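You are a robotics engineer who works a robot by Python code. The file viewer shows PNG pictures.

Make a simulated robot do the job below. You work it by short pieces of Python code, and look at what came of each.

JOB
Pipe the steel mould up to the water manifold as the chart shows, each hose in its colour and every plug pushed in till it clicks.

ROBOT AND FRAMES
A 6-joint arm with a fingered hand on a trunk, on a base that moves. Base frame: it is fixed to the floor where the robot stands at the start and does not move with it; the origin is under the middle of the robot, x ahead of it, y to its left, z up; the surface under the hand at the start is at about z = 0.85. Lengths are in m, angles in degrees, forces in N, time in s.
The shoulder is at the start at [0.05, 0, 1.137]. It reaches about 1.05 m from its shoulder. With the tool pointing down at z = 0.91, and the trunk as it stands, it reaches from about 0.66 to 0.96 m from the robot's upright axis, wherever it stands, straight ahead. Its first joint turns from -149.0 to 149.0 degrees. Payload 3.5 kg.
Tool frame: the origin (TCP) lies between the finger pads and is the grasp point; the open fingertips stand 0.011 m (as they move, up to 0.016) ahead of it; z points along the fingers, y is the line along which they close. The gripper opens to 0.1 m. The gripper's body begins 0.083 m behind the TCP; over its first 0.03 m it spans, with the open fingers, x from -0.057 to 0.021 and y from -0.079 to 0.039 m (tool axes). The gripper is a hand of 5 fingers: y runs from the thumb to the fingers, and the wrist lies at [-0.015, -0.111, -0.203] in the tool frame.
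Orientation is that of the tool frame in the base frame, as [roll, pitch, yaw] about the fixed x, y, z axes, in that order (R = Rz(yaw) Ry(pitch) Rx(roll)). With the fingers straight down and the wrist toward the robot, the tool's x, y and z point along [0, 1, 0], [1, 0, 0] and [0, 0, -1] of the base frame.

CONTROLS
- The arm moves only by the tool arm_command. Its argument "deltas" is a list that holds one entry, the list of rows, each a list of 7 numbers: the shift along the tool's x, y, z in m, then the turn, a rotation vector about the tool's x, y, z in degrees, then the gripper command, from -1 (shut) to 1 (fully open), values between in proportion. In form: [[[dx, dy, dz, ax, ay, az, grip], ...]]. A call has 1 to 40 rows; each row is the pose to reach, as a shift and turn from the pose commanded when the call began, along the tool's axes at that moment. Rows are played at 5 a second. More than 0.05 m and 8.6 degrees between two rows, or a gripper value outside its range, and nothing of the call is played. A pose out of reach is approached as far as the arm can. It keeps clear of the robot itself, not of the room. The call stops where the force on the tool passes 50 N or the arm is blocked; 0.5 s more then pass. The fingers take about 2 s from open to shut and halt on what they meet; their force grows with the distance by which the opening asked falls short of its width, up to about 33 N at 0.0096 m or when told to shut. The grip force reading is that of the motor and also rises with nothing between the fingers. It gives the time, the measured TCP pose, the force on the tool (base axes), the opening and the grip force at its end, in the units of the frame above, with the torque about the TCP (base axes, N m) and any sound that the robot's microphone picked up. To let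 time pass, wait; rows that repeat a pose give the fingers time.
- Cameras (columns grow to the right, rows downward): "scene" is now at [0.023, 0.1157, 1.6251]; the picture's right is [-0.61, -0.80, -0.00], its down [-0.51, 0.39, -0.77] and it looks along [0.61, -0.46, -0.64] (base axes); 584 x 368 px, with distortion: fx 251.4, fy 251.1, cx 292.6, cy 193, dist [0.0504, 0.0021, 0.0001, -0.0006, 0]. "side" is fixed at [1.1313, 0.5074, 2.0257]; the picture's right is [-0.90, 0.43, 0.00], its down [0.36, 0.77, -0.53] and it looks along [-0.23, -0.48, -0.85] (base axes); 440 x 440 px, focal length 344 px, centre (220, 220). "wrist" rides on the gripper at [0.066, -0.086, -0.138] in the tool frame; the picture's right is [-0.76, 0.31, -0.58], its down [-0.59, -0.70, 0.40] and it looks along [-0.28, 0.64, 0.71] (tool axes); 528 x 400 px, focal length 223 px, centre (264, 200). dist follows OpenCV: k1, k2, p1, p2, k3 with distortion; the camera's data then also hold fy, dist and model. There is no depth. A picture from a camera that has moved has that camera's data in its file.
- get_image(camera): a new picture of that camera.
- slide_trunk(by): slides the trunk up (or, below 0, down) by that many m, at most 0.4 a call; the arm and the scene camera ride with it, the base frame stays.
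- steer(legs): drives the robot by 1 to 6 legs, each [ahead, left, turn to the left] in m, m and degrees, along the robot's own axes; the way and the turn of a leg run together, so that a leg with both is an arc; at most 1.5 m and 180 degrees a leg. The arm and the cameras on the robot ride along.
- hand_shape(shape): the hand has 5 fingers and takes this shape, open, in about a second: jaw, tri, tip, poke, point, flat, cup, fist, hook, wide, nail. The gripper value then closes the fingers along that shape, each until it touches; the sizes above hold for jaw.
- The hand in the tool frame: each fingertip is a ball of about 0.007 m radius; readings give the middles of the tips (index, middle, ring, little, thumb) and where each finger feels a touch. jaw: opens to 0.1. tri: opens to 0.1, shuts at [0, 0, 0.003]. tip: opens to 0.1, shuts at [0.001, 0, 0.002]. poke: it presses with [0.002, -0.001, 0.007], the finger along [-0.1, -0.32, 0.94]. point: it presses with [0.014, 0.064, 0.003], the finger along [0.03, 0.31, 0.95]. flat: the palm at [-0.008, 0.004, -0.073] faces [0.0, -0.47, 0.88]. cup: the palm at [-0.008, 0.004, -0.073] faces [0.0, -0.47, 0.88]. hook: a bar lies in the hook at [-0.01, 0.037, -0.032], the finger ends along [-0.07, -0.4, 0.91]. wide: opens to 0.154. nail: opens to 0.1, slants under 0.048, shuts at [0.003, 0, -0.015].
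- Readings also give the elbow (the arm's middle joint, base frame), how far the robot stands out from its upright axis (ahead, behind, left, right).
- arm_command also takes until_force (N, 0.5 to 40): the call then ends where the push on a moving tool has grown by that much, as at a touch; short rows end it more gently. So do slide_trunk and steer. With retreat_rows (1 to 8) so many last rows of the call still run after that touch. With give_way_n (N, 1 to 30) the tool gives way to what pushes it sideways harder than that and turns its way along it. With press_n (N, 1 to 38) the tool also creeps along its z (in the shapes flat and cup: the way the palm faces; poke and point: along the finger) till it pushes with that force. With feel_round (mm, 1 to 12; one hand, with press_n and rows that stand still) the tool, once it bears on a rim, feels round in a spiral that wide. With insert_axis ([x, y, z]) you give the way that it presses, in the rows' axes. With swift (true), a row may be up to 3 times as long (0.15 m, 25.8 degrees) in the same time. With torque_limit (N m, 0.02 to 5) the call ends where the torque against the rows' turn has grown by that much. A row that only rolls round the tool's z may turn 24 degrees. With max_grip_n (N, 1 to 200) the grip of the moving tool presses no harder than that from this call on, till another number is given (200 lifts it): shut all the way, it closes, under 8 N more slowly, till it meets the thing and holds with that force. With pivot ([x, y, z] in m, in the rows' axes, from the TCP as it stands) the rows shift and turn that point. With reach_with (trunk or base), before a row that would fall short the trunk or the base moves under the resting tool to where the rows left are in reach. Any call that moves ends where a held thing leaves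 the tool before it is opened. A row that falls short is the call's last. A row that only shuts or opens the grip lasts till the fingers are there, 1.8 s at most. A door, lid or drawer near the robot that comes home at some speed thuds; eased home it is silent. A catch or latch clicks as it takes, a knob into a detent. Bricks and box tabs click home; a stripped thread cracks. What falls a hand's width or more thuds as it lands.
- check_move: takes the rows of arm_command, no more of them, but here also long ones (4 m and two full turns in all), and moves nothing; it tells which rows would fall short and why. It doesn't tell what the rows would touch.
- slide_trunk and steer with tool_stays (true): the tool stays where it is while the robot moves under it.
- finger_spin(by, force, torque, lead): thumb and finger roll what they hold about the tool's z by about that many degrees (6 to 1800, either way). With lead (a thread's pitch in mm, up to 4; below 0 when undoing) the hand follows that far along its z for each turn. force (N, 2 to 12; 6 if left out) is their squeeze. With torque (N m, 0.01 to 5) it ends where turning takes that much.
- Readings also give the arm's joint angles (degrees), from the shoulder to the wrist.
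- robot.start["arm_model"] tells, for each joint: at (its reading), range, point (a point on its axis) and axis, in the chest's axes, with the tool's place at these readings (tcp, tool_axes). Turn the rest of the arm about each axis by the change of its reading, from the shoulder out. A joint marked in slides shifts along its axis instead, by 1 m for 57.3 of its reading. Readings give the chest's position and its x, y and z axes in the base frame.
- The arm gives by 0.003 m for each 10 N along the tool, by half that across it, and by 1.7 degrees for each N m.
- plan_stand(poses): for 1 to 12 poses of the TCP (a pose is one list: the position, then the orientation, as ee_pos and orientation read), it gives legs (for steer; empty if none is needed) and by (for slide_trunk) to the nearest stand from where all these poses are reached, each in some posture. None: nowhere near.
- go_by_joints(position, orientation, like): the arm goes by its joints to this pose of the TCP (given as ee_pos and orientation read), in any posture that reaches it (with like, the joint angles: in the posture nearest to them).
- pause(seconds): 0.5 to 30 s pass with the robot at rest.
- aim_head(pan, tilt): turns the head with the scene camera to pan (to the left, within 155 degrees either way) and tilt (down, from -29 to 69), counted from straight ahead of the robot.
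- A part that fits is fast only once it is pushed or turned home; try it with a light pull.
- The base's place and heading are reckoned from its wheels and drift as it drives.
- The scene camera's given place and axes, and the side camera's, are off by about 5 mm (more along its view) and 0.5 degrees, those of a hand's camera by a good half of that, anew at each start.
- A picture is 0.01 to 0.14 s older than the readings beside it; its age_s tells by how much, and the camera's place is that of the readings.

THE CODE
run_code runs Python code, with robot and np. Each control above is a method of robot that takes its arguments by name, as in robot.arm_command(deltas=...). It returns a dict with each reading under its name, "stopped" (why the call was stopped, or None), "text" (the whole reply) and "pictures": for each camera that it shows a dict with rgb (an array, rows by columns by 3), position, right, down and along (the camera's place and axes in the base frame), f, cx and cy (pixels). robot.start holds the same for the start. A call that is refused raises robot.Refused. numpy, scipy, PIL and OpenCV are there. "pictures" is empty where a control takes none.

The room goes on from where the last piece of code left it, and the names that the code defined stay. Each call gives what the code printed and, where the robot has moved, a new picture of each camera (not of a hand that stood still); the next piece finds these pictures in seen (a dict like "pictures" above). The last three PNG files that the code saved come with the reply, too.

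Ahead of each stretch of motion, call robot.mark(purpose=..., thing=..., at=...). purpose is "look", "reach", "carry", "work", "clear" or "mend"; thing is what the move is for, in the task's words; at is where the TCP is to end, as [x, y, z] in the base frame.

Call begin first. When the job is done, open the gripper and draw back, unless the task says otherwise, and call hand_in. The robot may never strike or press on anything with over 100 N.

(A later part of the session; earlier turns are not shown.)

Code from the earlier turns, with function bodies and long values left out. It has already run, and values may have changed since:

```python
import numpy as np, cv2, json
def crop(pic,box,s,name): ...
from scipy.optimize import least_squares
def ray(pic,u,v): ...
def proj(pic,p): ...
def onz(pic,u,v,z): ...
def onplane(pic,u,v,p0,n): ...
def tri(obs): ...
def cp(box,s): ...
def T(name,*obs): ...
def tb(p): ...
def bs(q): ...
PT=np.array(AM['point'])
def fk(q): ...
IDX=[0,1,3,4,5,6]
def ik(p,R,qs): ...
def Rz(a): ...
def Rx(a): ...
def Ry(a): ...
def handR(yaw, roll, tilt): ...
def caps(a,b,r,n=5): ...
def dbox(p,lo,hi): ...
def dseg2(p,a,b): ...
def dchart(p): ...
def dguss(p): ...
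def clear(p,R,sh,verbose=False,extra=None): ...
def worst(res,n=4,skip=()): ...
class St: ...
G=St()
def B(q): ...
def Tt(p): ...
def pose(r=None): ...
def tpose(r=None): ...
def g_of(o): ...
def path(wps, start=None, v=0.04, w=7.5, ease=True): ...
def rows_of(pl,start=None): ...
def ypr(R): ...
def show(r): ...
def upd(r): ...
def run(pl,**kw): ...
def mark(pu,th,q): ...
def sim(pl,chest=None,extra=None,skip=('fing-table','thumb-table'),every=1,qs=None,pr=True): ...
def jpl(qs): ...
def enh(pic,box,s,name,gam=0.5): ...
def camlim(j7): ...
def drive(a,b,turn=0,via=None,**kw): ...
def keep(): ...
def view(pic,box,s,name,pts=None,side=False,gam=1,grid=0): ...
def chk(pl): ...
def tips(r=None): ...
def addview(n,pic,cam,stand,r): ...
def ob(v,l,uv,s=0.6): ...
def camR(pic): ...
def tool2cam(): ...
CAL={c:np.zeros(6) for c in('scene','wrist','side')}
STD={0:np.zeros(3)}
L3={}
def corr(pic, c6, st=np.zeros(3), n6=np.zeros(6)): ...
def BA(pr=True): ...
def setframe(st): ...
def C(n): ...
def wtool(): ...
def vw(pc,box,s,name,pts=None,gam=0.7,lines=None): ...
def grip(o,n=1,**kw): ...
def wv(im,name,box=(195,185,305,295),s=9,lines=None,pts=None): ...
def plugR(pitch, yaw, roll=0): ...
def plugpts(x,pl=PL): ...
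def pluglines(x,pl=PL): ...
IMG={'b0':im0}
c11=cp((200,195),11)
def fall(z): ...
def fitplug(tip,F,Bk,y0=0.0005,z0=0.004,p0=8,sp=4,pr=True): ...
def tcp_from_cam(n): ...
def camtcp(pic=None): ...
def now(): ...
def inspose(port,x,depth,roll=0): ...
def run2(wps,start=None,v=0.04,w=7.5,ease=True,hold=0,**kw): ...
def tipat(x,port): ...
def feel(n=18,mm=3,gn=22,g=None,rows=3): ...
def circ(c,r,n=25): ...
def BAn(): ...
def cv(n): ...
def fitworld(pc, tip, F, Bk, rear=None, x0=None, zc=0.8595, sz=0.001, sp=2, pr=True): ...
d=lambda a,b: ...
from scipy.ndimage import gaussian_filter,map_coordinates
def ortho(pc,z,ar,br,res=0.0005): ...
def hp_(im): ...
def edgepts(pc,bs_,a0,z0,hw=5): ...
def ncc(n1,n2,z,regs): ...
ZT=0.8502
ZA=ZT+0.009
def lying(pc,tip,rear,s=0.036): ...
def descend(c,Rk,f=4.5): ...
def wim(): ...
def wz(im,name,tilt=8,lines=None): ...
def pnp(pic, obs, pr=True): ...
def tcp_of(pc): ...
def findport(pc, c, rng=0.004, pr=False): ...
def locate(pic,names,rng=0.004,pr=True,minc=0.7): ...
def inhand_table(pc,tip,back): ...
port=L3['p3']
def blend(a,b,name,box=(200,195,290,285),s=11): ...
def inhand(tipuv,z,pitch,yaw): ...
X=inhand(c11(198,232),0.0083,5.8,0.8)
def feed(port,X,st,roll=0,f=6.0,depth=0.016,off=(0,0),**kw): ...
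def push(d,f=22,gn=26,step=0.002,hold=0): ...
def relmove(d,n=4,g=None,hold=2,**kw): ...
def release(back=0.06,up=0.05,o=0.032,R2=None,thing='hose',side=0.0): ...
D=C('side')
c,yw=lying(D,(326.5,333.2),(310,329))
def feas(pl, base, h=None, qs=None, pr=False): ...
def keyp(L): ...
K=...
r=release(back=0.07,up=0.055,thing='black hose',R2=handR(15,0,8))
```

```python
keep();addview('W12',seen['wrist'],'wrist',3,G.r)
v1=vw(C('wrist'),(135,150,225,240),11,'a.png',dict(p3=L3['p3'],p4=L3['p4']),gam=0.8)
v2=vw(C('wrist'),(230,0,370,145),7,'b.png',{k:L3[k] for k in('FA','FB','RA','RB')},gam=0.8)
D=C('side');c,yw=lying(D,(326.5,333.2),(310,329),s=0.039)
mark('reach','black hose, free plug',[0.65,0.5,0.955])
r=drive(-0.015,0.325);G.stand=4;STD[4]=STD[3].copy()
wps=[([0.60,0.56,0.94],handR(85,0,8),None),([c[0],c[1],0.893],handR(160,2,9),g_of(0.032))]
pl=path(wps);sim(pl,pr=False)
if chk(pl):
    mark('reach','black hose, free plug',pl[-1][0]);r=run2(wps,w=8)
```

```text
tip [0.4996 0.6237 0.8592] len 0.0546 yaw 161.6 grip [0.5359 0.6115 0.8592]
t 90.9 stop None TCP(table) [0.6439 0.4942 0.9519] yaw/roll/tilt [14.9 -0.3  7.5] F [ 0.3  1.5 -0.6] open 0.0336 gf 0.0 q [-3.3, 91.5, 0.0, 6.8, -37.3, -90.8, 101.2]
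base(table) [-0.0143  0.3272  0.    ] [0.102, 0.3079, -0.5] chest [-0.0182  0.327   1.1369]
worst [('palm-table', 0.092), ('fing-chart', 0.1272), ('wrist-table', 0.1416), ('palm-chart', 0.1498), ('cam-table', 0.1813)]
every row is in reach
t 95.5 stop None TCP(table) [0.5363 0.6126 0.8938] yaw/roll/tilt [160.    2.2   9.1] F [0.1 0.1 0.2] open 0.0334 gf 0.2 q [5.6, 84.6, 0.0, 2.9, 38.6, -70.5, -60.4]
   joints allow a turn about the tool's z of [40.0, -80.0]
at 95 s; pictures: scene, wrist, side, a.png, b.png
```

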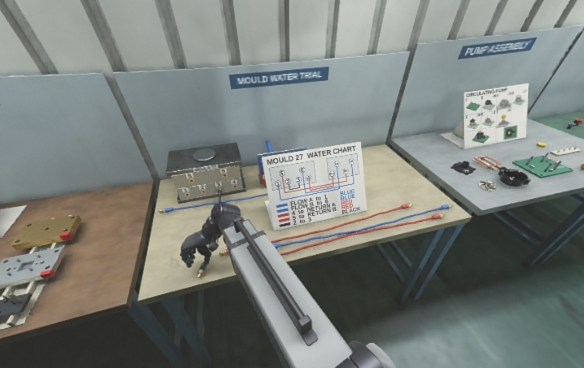

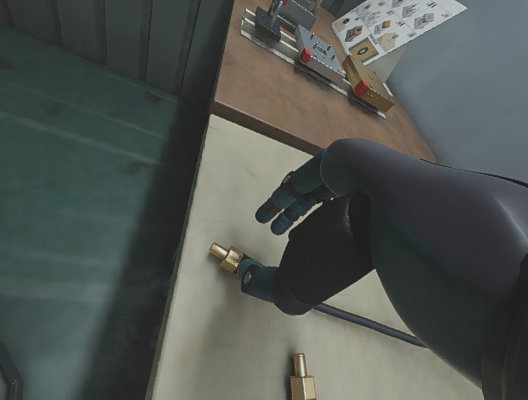

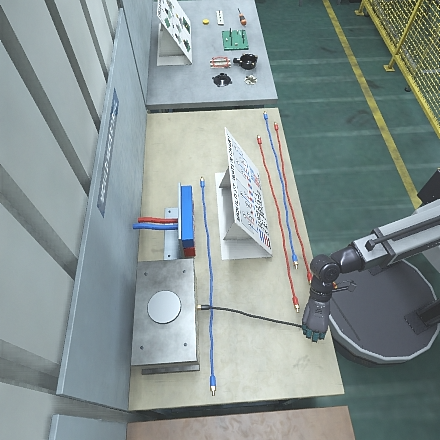

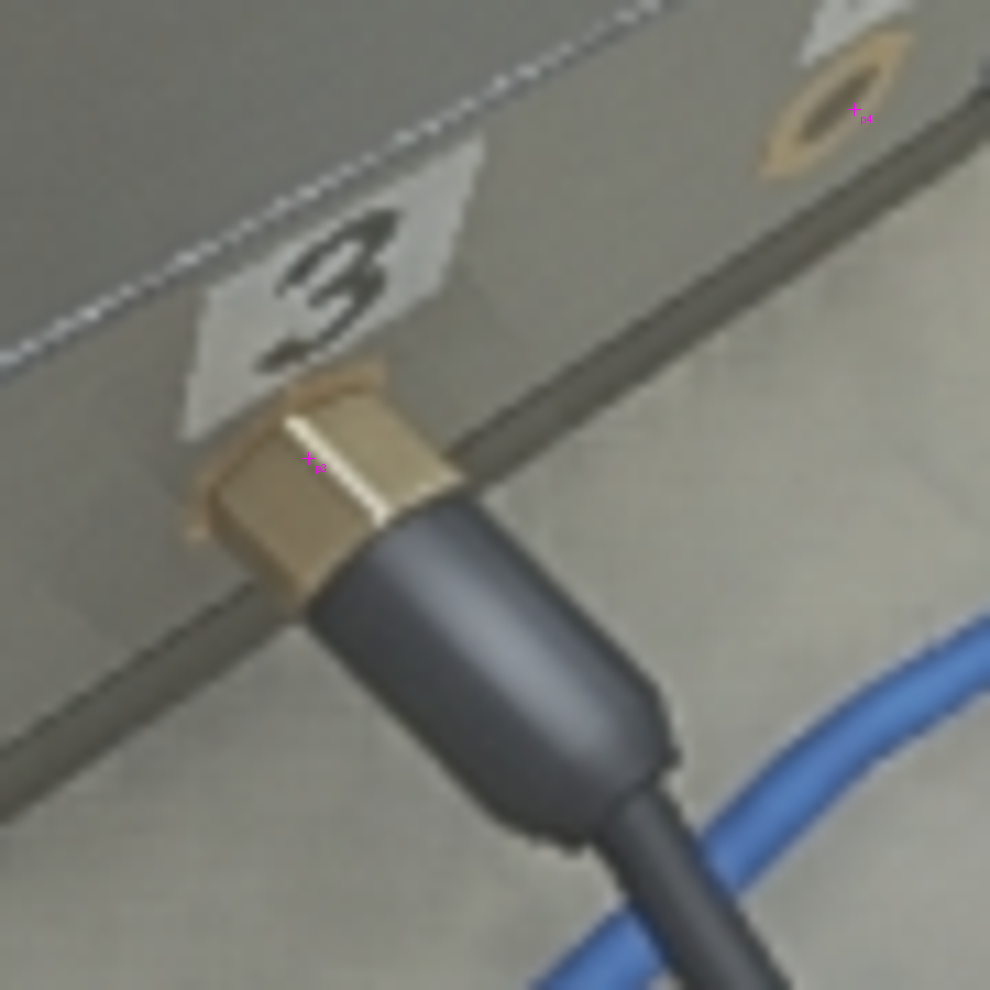

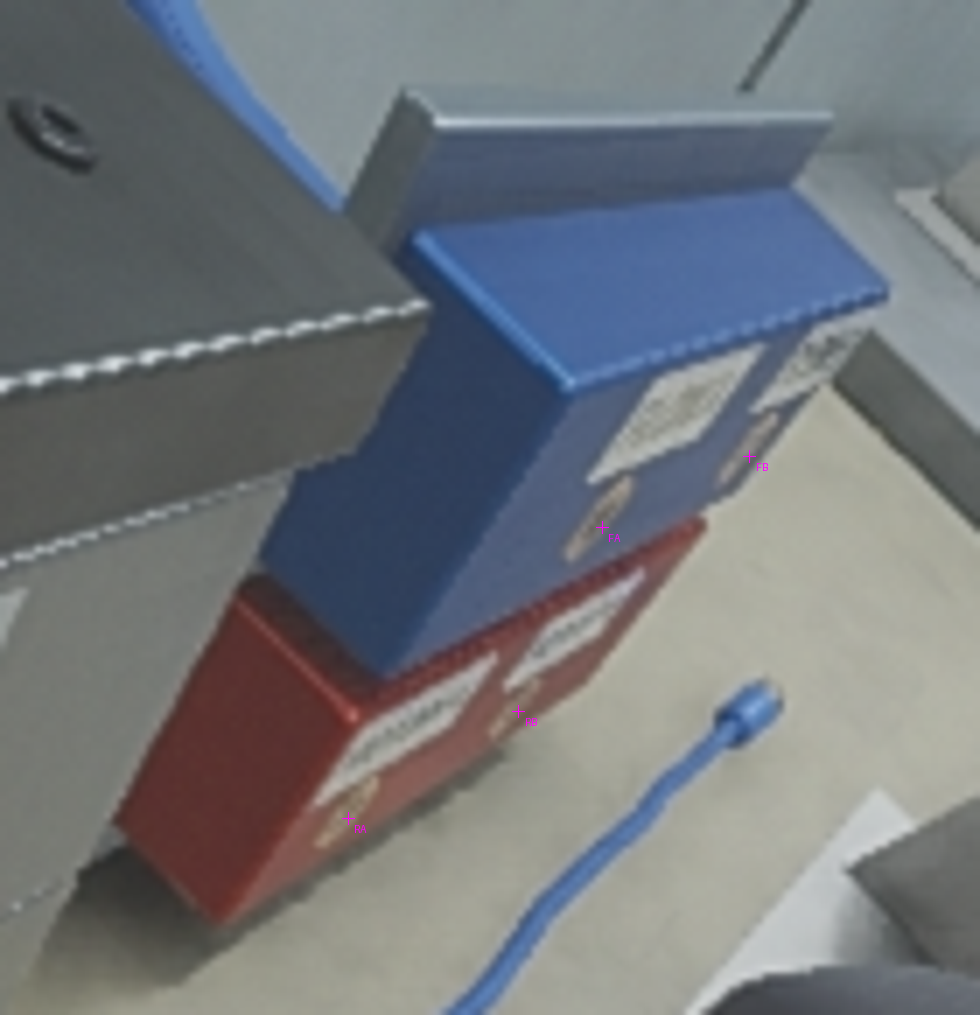

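```python
for l,uv in dict(FA=v2(600,520),FB=v2(748,452),RA=v2(346,812),RB=v2(515,706),p4=v1(838,107)).items(): ob('W12',l,uv,0.5)
w=cv('W12')
for k in('p2','p6'):
    f=findport(w,L3[k],pr=True);ob('W12',k,f[0],0.35)
print({n:onplane(w,*v2(*uv),L3['FA'],np.array([1.,0,0])) for n,uv in dict(blueTL=(570,388),blueTR=(888,293),blueBL=(385,680),redBL=(222,925)).items()})
keep()
v1=vw(C('wrist'),(190,215,340,330),7,'a.png',gam=0.8)
```

```text
port [0.923 0.588 0.895] shift [-1.7  -1.22] ncc 0.95
port [0.924 0.482 0.966] shift [-2.47  0.07] ncc 0.97
{'blueTL': array([0.9247, 0.3277, 1.0072]), 'blueTR': array([0.9247, 0.1137, 1.0071]), 'blueBL': array([0.9247, 0.3237, 0.9481]), 'redBL': array([0.9247, 0.325 , 0.8813])}
at 95 s; pictures: a.png
```

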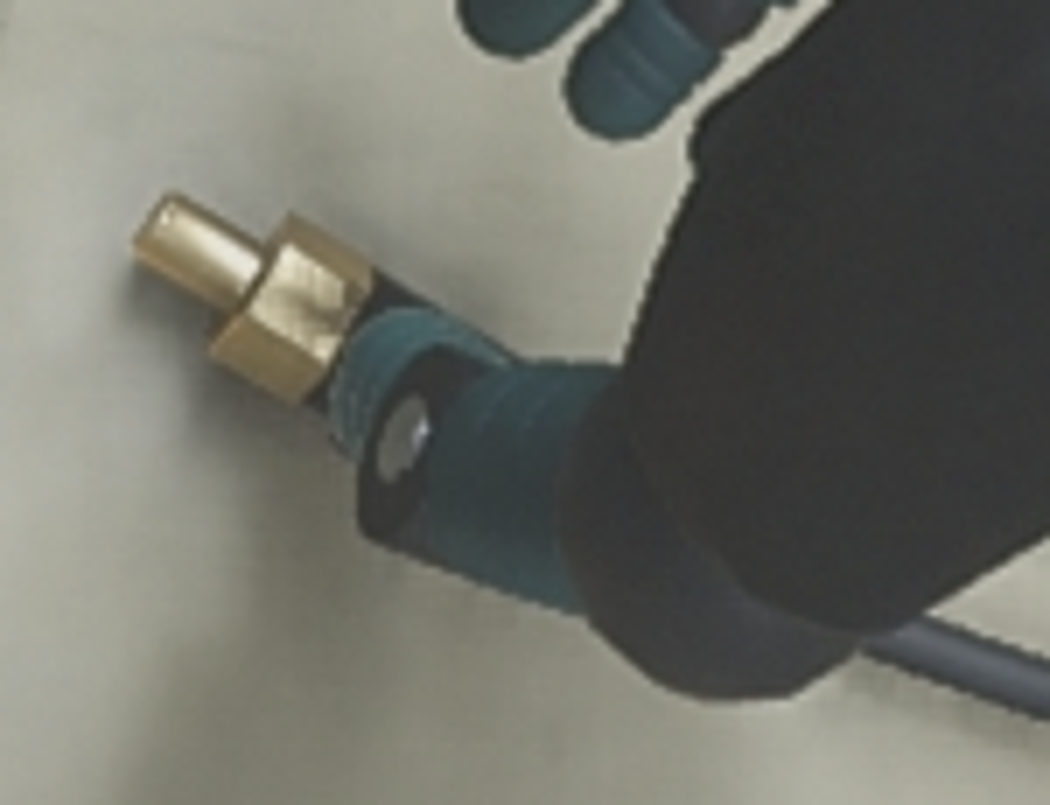

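```python
def lying2(pc,tip,back,s=0.039):
    t=onz(pc,*tip,ZA);b=onz(pc,*back,ZA);d=(t-b);L=np.linalg.norm(d);d/=L;yw=np.degrees(np.arctan2(d[1],d[0]));c=(t+b)/2+d*(0.0129-s)
    print('tip',t,'len',round(L,4),'yaw',round(yw,1),'grip',c);return c,yw
c,yw=lying2(C('wrist'),v1(152,220),v1(338,335))
Rk=handR(yw,2,9)
mark('reach','black hose, free plug',[c[0],c[1],0.864])
r=descend(c,Rk)
r=grip(0.004,max_grip_n=15)
IMG['d1']=wim();wz(IMG['d1'],'a.png',9);print(camtcp(IMG['d1'])[0])
```

```text
tip [0.5051 0.617  0.8592] len 0.0263 yaw 157.2 grip [0.5413 0.6018 0.8592]
worst [('palm-table', 0.062), ('wrist-table', 0.1116), ('cam-table', 0.1513), ('arm-table', 0.1755), ('wrist-chart', 0.1937)]
t 97.9 stop stopped in row 9: the force on the tool changed by as much as was asked; the commanded pose now lies on the row's line, as far along as the tool got TCP(table) [0.5439 0.602  0.8626] yaw/roll/tilt [157.4   2.    9. ] F [-0.9  1.   0.8] open 0.0296 gf 6.5 q [6.7, 81.4, 0.0, 3.2, 38.8, -67.1, -61.3]
   touch [None, [-0.0149, 0.0237, 0.0107], None, None, None]
   joints allow a turn about the tool's z of [170.0, -90.0]
   stopped in row 9 the force on the tool changed by as much as was asked; the commanded pose now lies on the row's line, as far along as the tool got
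t 99.4 stop None TCP(table) [0.5433 0.6018 0.8622] yaw/roll/tilt [157.4   2.    9. ] F [ 0.1 -0.1  1.6] open 0.0161 gf 14.7 q [6.7, 81.4, 0.0, 3.1, 38.8, -67.2, -61.2]
   mean force [0.2, 0.14, 1.32]
   touch [[0.0051, 0.0112, 0.0026], [-0.0122, 0.011, 0.0036], None, None, [0.0002, -0.0067, 0.0026]]
   joints allow a turn about the tool's z of [170.0, -90.0]
tips [[0.0056, 0.0158, 0.004], [-0.011, 0.0158, 0.0041], [-0.0274, 0.0123, 0.0001], [-0.0418, 0.0129, -0.0116], [0.0012, -0.0117, 0.0016]]
[0.5408 0.6016 0.8639]
at 99 s; pictures: scene, wrist, side, a.png
```

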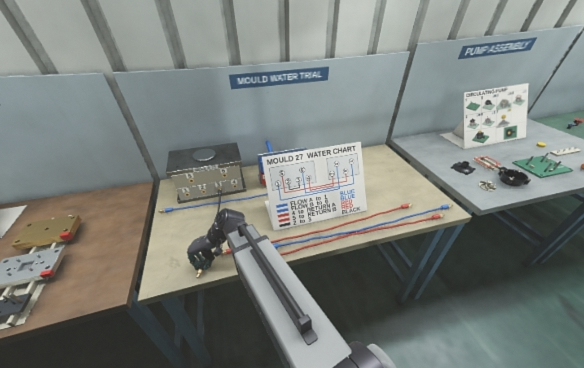

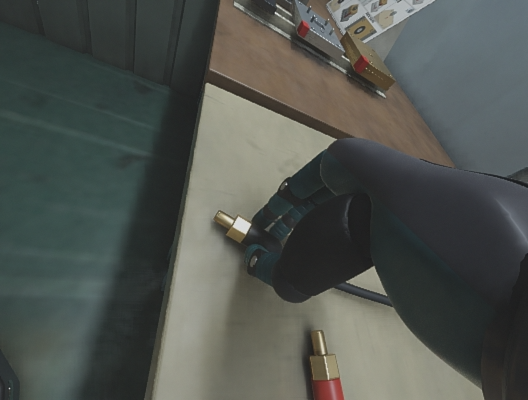

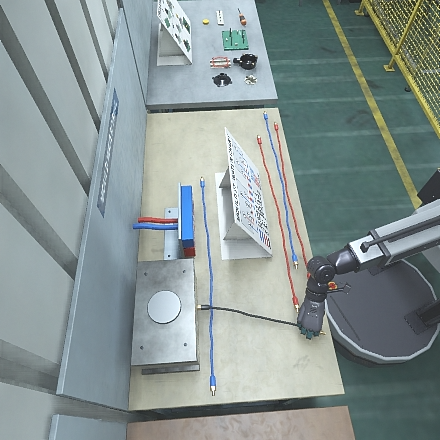

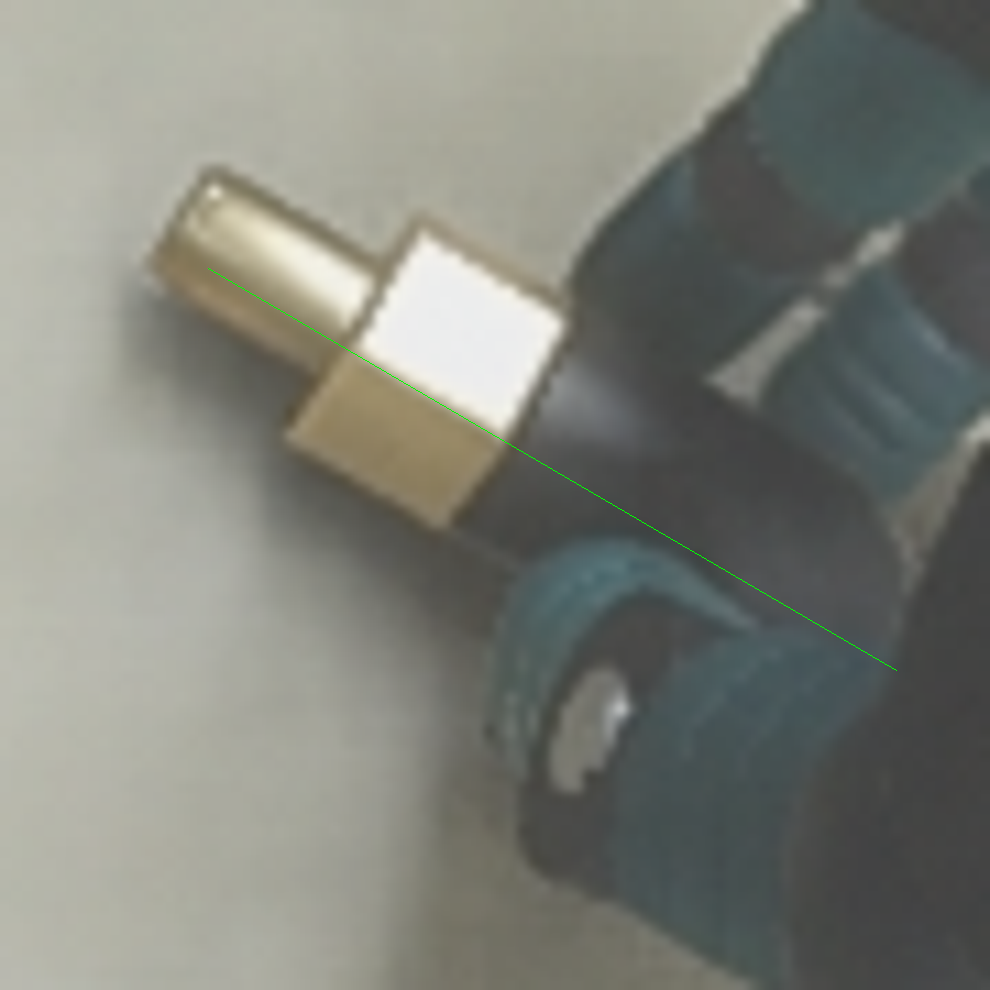

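```python
keep()
def inhand_ref(im,tip,back,ztcp=0.8635):
    pc=corr(im,CAL['wrist'],STD[G.stand]);p,R=tcp_of(pc);pc['position']=pc['position']+[0,0,ztcp-p[2]];return inhand_table(pc,tip,back)
X0=inhand_ref(IMG['d1'],c11(180,218),c11(508,418));port=L3['p2']
wps=[([0.565,0.635,0.88],handR(138,1,16)),([0.645,0.675,0.895],handR(88,0,19))]
pl=path(wps);sim(pl,pr=False)
p1,R1=inspose(port,X0,-0.04)
print(feas(keyp([((0.825,0.70,0.895),(88,0,19)),((0.84,0.64,0.9),(40,0,14)),(p1,(0,0,9)),(p1+[0.06,0,0],(0,0,6))]),[0.165,0.35,1.137]))
if chk(pl):
    mark('carry','black hose, free plug to port 2',p1)
    r=run2(wps,w=8)
    r=drive(0.165,0.335);G.stand=5;STD[5]=STD[4].copy()
```

```text
in hand [0.0382 0.0025 0.0105 9.0181 1.1301 0.    ]
worst [('palm-table', 0.0636), ('wrist-table', 0.1135), ('cam-table', 0.1549), ('arm-table', 0.1771), ('wrist-chart', 0.196)]
({'slide': 4.383, 'bend': 15.985, 'j5': 126.999, 'j7': 51.018, 'j1': 136.179, 'clr': 0.004}, 'thumb-mould')
every row is in reach
t 102.3 stop None TCP(table) [0.6481 0.6749 0.8971] yaw/roll/tilt [87.7  0.2 19.1] F [-0.7  0.2  0.3] open 0.0154 gf 15.4 q [-5.8, 84.4, 0.0, 5.0, -5.6, -43.6, 38.2]
   touch [[0.0056, 0.0109, 0.0037], [-0.0109, 0.0097, 0.0034], None, None, [0.0002, -0.0069, 0.0023]]
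   joints allow a turn about the tool's z of [140.0, -190.0]
t 104.1 stop None TCP(table) [0.8297 0.6863 0.8956] yaw/roll/tilt [87.7  0.3 19.1] F [-0.1  0.6 -0.7] open 0.0155 gf 15.1 q [-5.8, 84.4, 0.0, 5.0, -5.7, -43.5, 38.3]
   touch [[0.0066, 0.0119, 0.0042], [-0.0099, 0.0086, 0.0032], None, None, [0.0017, -0.0073, 0.0022]]
base(table) [0.164  0.3374 0.    ] [0.2718, 0.2528, 0.1] chest [0.1634 0.3358 1.1363]
at 104 s; pictures: scene, wrist, side
```

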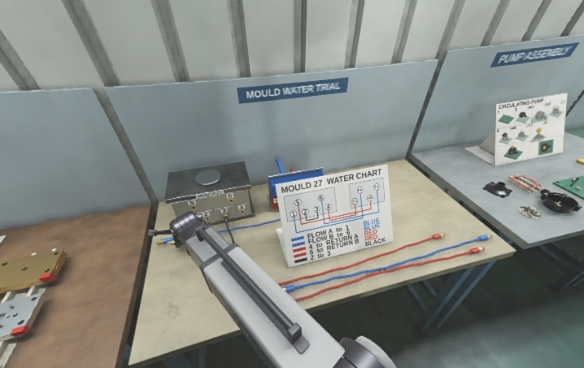

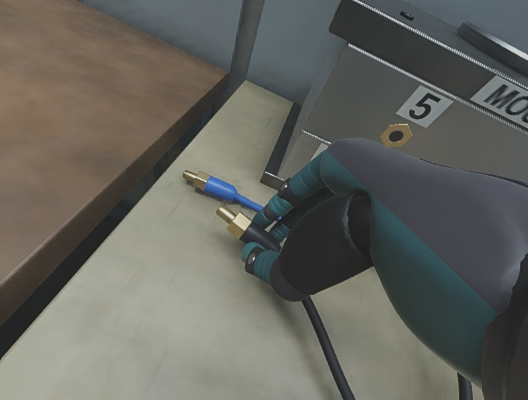

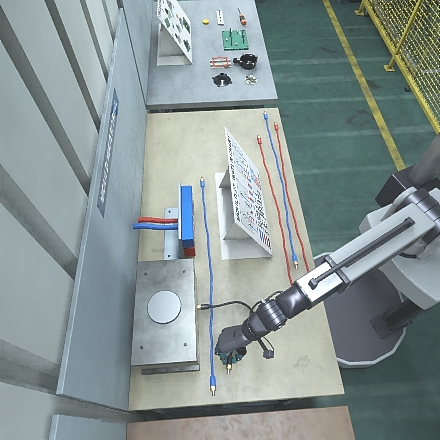

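```python
keep()
def redrift(pic,names,rng=0.012,minc=0.75):
    pc=corr(pic,CAL['wrist'],STD[G.stand]);obs=[]
    for k in names:
        f=findport(pc,L3[k],rng,True)
        if f and f[1]>minc: obs.append((L3[k],f[0]))
    s0=STD[G.stand].copy()
    f=lambda d:np.r_[np.concatenate([(proj(corr(pic,CAL['wrist'],s0+d[:3])|{},o[0]+[0,0,d[3]])-o[1])/0.5 for o in obs]),d/[0.01,0.01,0.004,0.001]]
    s=least_squares(f,np.zeros(4),x_scale=1e-3);STD[G.stand]=s0+s.x[:3];setframe(STD[G.stand]);print('drift change',s.x[:2]*1000,np.degrees(s.x[2]),s.fun.round(1))
redrift(seen['wrist'],['p5'])
wps=[([0.838,0.635,0.899],handR(42,0,14)),(p1,R1)]
pl=path(wps);sim(pl,pr=False)
mark('carry','black hose, free plug to port 2',p1)
r=run2(wps,w=8);print(r['fingertips'])
IMG['d2']=wim();wz(IMG['d2'],'a.png',9);blend(IMG['d1'],IMG['d2'],'b.png')
pc=locate(IMG['d2'],['p1','p2','p4','p5','p6']);st=tcp_of(pc);print(st[0],ypr(st[1]),'tip-port',(st[0]+st[1]@X0[:3]-port)*1000)
```

```text
port [0.924 0.623 0.966] shift [1.03 1.54] ncc 0.94
drift change [1.639  0.7674] -0.004636395912247038 [ 0.  -0.   0.2  0.1 -0.  -0. ]
worst [('cam-mould', 0.0376), ('fing-mould', 0.0416), ('palm-mould', 0.0581), ('thumb-mould', 0.0667), ('palm-table', 0.0845)]
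t 107.7 stop None TCP(table) [0.845  0.5886 0.8997] yaw/roll/tilt [1.4 0.1 9. ] F [ 0.4  0.5 -0.3] open 0.0143 gf 14.9 q [-9.3, 86.7, 0.0, 11.4, -36.4, -98.0, 120.5]
   touch [[0.0068, 0.0124, 0.0055], [-0.009, 0.0104, 0.0034], None, None, [0.0005, -0.0055, 0.0025]]
   joints allow a turn about the tool's z of [50.0, -270.0]
[[0.0056, 0.0163, 0.0038], [-0.011, 0.0146, 0.0043], [-0.0275, 0.0099, 0.0003], [-0.0424, 0.0122, -0.0112], [0.0019, -0.0113, 0.0022]]
port [0.924 0.658 0.895] shift [-4.1 -3.4] ncc 0.95
port [0.923 0.588 0.895] shift [-4.02 -2.88] ncc 0.94
port [0.924 0.447 0.895] shift [-2.98 -1.45] ncc 0.9
port [0.924 0.623 0.966] shift [-6.11 -3.91] ncc 0.95
port [0.924 0.482 0.966] shift [-4.32 -1.72] ncc 0.93
pnp shift mm [ 2.7  1.7 -0.9] deg [-0.06  0.1   0.08] res [-0.5 -0.9  0.9  1.5  0.4  0.1 -0.5 -0.1  1.   0. ]
[0.841  0.5899 0.9014] [1.3303 0.2301 8.8611] tip-port [-42.8471   0.8206   1.4891]
at 108 s; pictures: scene, wrist, side, a.png, b.png
```

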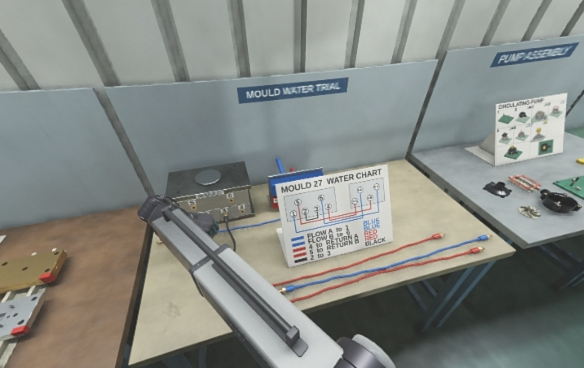

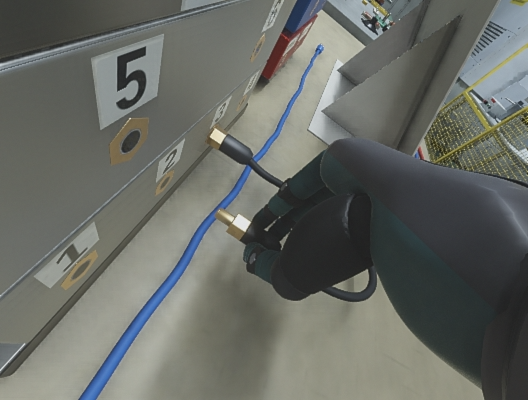

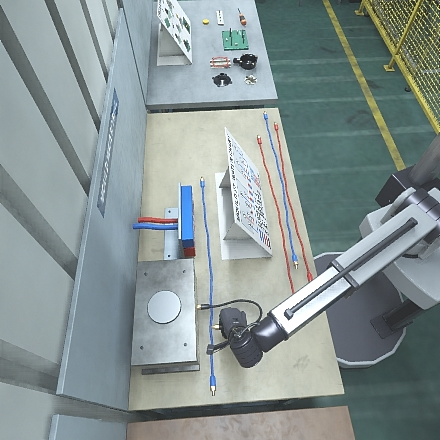

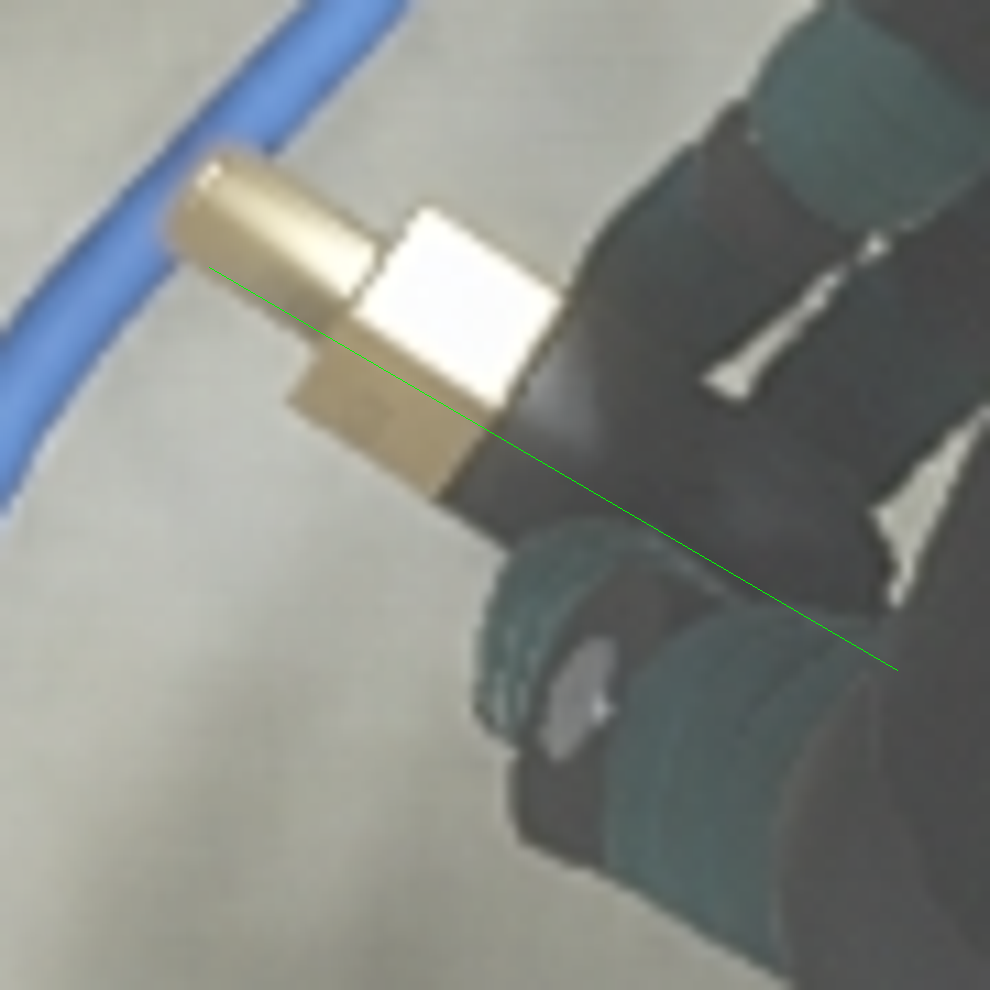

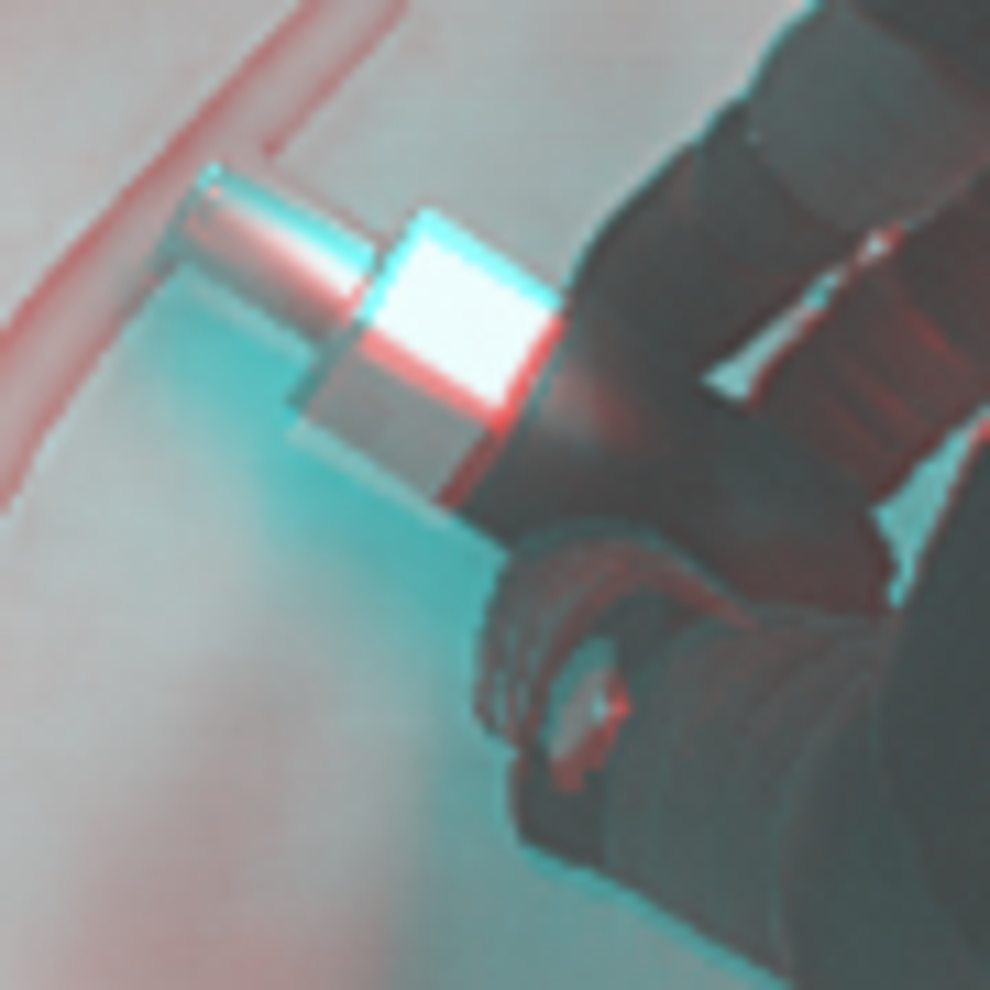

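```python
keep()
def pnp(pic,obs,pr=True):
    f=lambda n:np.r_[np.concatenate([(proj(corr(pic,CAL['wrist'],STD[G.stand],n),np.array(o[0]))-o[1])/o[2] for o in obs]),n/np.array([0.002]*3+[0.003]*3)]
    s=least_squares(f,np.zeros(6),x_scale=1e-3)
    if pr: print('pnp shift mm',(s.x[:3]*1000).round(1),'deg',np.degrees(s.x[3:]).round(2),'res',s.fun[:-6].round(1))
    return corr(pic,CAL['wrist'],STD[G.stand],s.x)
pc=locate(IMG['d2'],['p1','p2','p4','p5','p6'],pr=False);st=tcp_of(pc);print(st[0],ypr(st[1]))
def absorb(pic,st):
    # fold the measured horizontal offset into this stand's drift
    p,_=camtcp(pic);STD[G.stand]=STD[G.stand]+[st[0][0]-p[0],st[0][1]-p[1],0];setframe(STD[G.stand])
absorb(IMG['d2'],st)
X=inhand(c11(190,190),0.0099,8.0,3.0)
sim([(inspose(port,X,0.021)[0],inspose(port,X,0)[1],0)],pr=False)
mark('work','black hose plug into port 2',inspose(port,X,0.014)[0])
r=feed(port,X,st)
```

```text
[0.841  0.59   0.9015] [1.2561 0.247  8.8357]
in hand [0.0387 0.0043 0.0099 8.     3.     0.    ]
worst [('fing-mould', 0.0032), ('palm-mould', 0.0066), ('thumb-mould', 0.0069), ('cam-mould', 0.0181), ('wrist-mould', 0.0251)]
t 110.8 stop stopped in row 13: the force on the tool changed by as much as was asked; the commanded pose now lies on the row's line, as far along as the tool got TCP(table) [0.8844 0.5896 0.8988] yaw/roll/tilt [2.9 0.5 8.2] F [-3.2  0.2 -1.3] open 0.0142 gf 15.0 q [-7.6, 86.8, 0.0, 13.5, -37.1, -96.9, 117.3]
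   touch [[0.0059, 0.0124, 0.0047], [-0.0105, 0.01, 0.0029], None, None, [0.0017, -0.0064, 0.0034]]
   joints allow a turn about the tool's z of [50.0, -260.0]
   stopped in row 13 the force on the tool changed by as much as was asked; the commanded pose now lies on the row's line, as far along as the tool got
rows 17
tip-port (mm) [ 1.3 -1.  -0.3] axis [1.    0.    0.004]
at 111 s; pictures: scene, wrist, side
```

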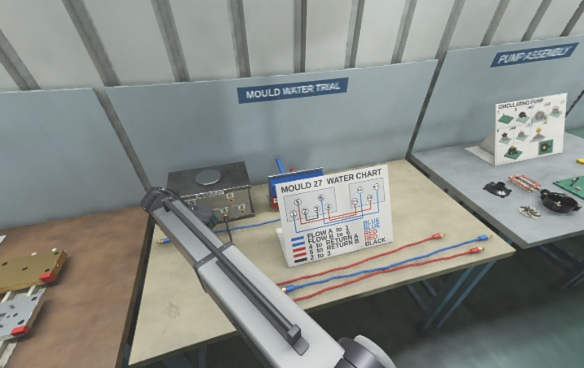

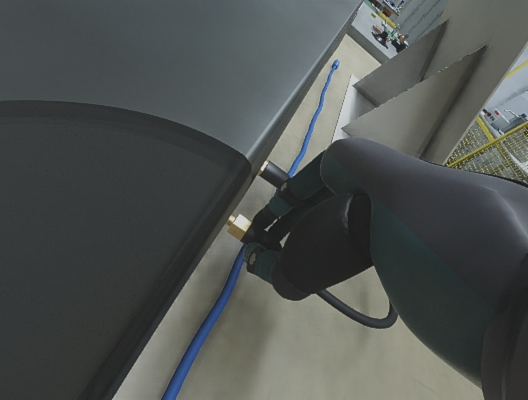

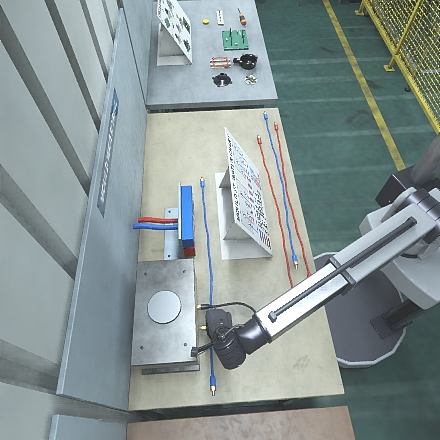

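```python
keep();print(G.r['torque'],G.log[-2][0]['torque'])
IMG['d3']=seen['wrist'];blend(IMG['d2'],IMG['d3'],'b.png')
r=robot.pause(seconds=0.5);upd(r);print(np.array(r['mean force'])@G.RT if 'mean force' in r else '',np.array(r['torque'])@G.RT)
pc=C('wrist')
def cyl(c,d,r,s0,s1,pc):
    c=np.array(c);d=np.array(d);n=np.cross(d,c-pc['position']);n/=np.linalg.norm(n);return [np.array([c-d*s0+k*r*n,c-d*s1+k*r*n]) for k in(-1,1)]
vw(pc,(215,140,305,260),9,'a.png',lines=cyl(L3['p3'],[1,0,0],0.009,0.012,0.036,pc)+cyl(L3['p2'],[1,0,0],0.009,0.025,0.05,pc))
```

```text
[0.0, -0.02, -0.02] [0.02, -0.02, -0.05]
t 111.3 stop None TCP(table) [0.8844 0.5897 0.8988] yaw/roll/tilt [2.9 0.5 8.2] F [-3.   0.1  1. ] open 0.0142 gf 14.9 q [-7.6, 86.8, 0.0, 13.5, -37.1, -96.9, 117.3]
   mean force [-2.62, 1.86, 0.43]
   touch [[0.0056, 0.0121, 0.005], [-0.0103, 0.0097, 0.0031], None, None, [0.0009, -0.0062, 0.003]]
[-3.1158  0.7846  0.43  ] [ 0.0093  0.0036 -0.05  ]
at 111 s; pictures: scene, wrist, side, b.png, a.png
```

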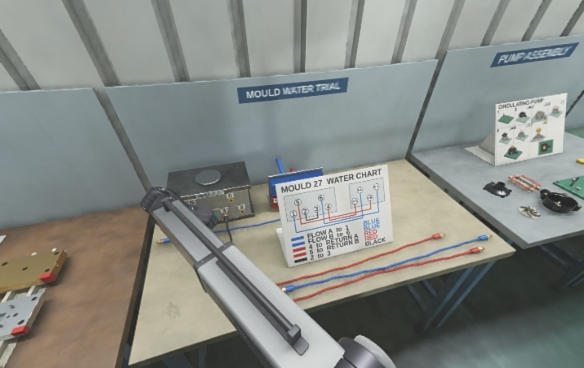

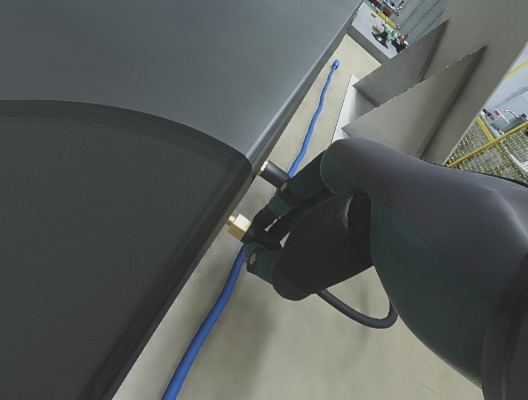

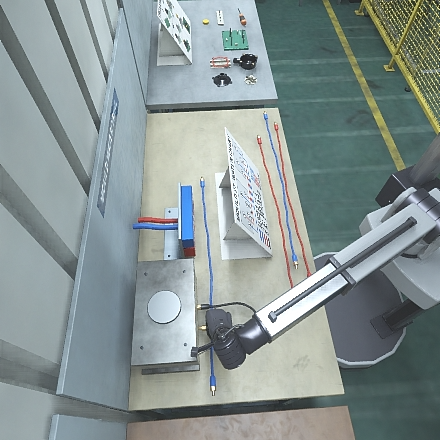

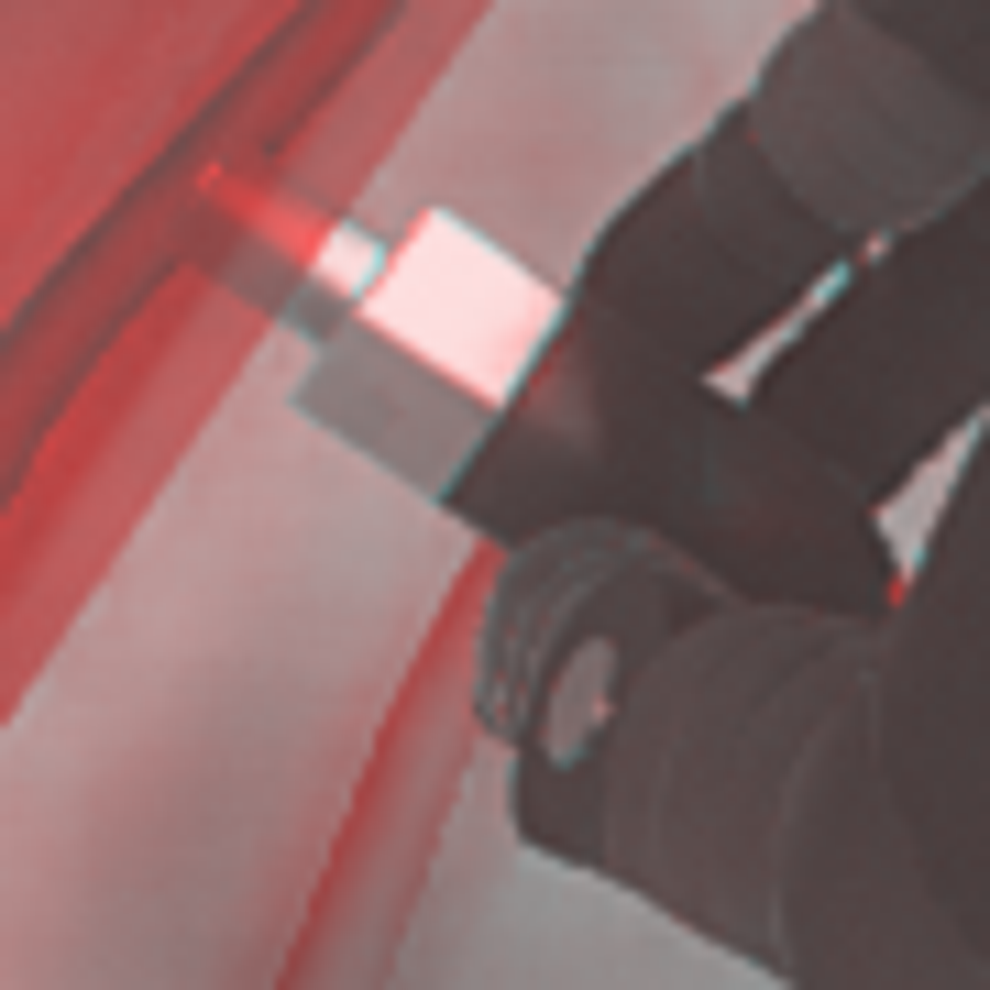

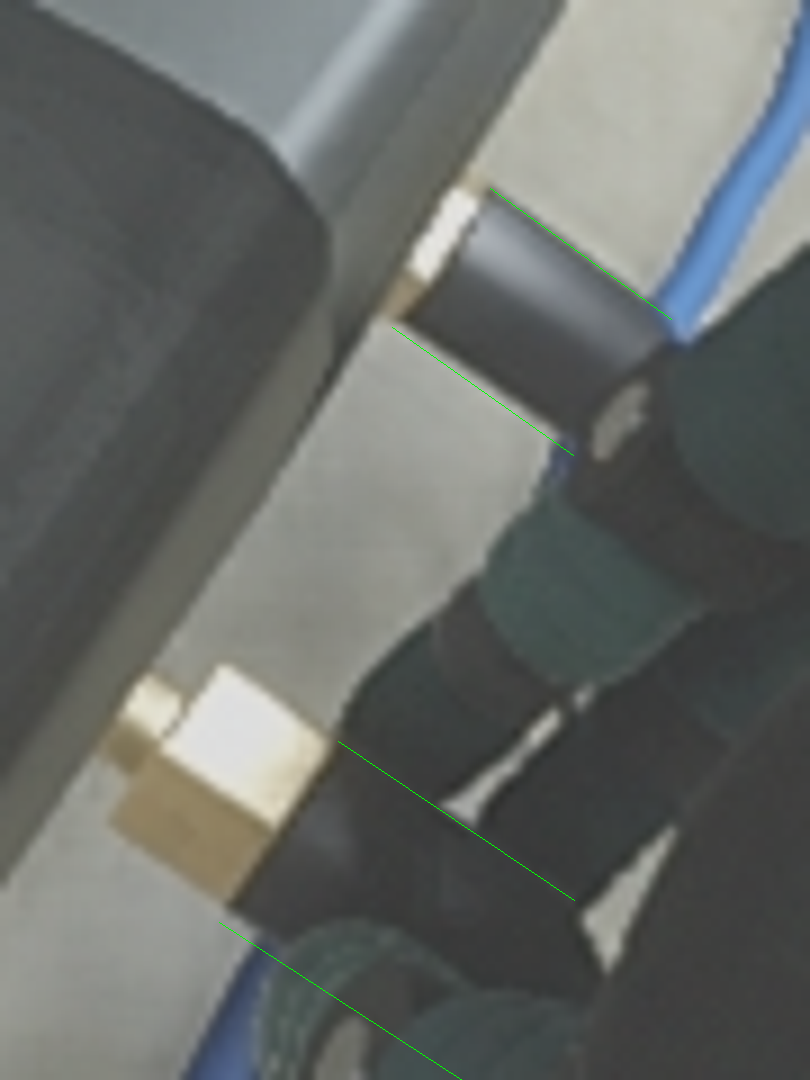

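```python
def retry(db,dz,back=0.003,fw=0.014,f=6.0):
    p,R=tpose();o=np.array([0,db,dz])
    pl=[(p+[-back-0.001,0,0],R,G.grip),(p+[-back-0.001,0,0]+o,R,G.grip),(p+[-back,0,0]+o,R,G.grip)]
    pl+=[(p+[-back+0.0022*(i+1),0,0]+o,R,G.grip) for i in range(int((fw+back)/0.0022))]
    r=robot.arm_command(deltas=[rows_of(pl,(p,R))],until_force=f);upd(r);tipat(X,port);return r
r=retry(0.0012,0.002)
```

```text
t 113.3 stop stopped in row 7: the force on the tool changed by as much as was asked; the commanded pose now lies on the row's line, as far along as the tool got TCP(table) [0.8855 0.5911 0.9021] yaw/roll/tilt [2.9 0.5 8.2] F [-2.6  0.2  0.3] open 0.0139 gf 14.9 q [-7.7, 87.0, 0.0, 13.6, -37.1, -97.0, 117.2]
   touch [[0.0057, 0.0122, 0.0049], [-0.0101, 0.0095, 0.0026], None, None, [0.0008, -0.0056, 0.003]]
   joints allow a turn about the tool's z of [50.0, -260.0]
   stopped in row 7 the force on the tool changed by as much as was asked; the commanded pose now lies on the row's line, as far along as the tool got
tip-port (mm) [ 1.5 -0.7  2.5] axis [ 1.    -0.     0.005]
at 113 s; pictures: scene, wrist, side
```

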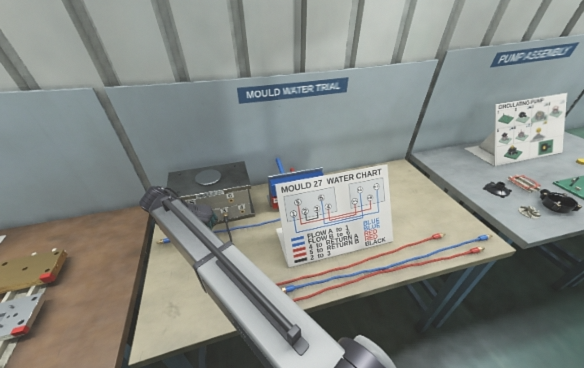

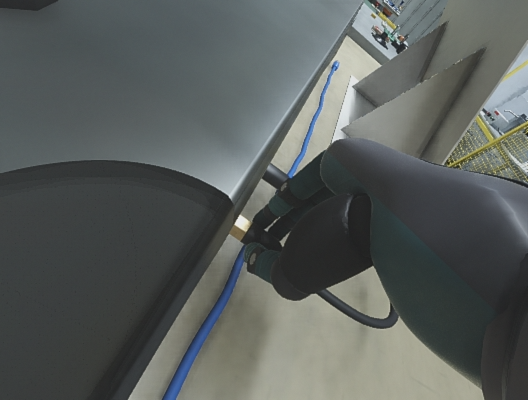

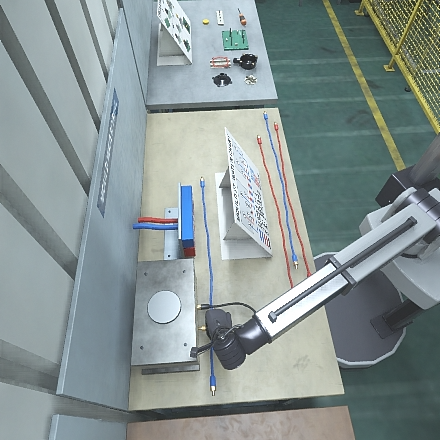

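```python
keep();IMG['d4']=seen['wrist']
blend(IMG['d3'],IMG['d4'],'b.png',box=(215,140,325,280),s=8)
# camera shift between two pictures from the bench plane and the chart's base (photometric)
def camshift(im1,im2,ar=(0.80,0.905),br=(0.20,0.46),extra=((0.80,0.89),(0.62,0.70))):
    c1=corr(im1,CAL['wrist'],STD[G.stand]);c2=corr(im2,CAL['wrist'],STD[G.stand])
    pts=[]
    for A_,B_ in((ar,br),extra):
        A,Bb=np.meshgrid(np.arange(*A_,0.001),np.arange(*B_,0.001));pts.append(np.c_[A.ravel(),Bb.ravel(),np.full(A.size,ZT+0.003)])
    P_=np.vstack(pts);u1=proj(c1,P_)
    hm=np.zeros((400,528),np.uint8);cv2.fillPoly(hm,[np.array([[235,245],[245,205],[280,170],[320,140],[345,130],[528,175],[528,400],[300,400],[300,312],[245,290]])],1)
    ok=(u1[:,0]>3)&(u1[:,0]<524)&(u1[:,1]>3)&(u1[:,1]<396);P_=P_[ok];u1=u1[ok];ok=hm[u1[:,1].astype(int),u1[:,0].astype(int)]==0;P_=P_[ok];u1=u1[ok]
    f=lambda im:(lambda g:gaussian_filter(g,0.8)-gaussian_filter(g,4))(im['rgb'][...,0].astype(float))
    g1=map_coordinates(f(im1),[u1[:,1],u1[:,0]],order=1);F2=f(im2)
    def res(d):
        c=dict(c1);c['position']=c1['position']+d;u=proj(c,P_);return map_coordinates(F2,[u[:,1],u[:,0]],order=3)-g1
    s=least_squares(res,c2['position']-c1['position'],x_scale=1e-3,diff_step=None,loss='soft_l1',f_scale=3);return s.x*1000
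print(camshift(IMG['d3'],IMG['d4']))
print(camshift(IMG['d2'],IMG['d3']),st[0])
vw(C('side'),(185,290,240,345),16,'a.png',gam=1,pts=dict(p2=L3['p2'],p3=L3['p3']))
```

```text
[1.2036 1.379  2.7098]
[46.6969  5.7072 -6.8472] [0.841  0.59   0.9015]
at 113 s; pictures: b.png, a.png
```

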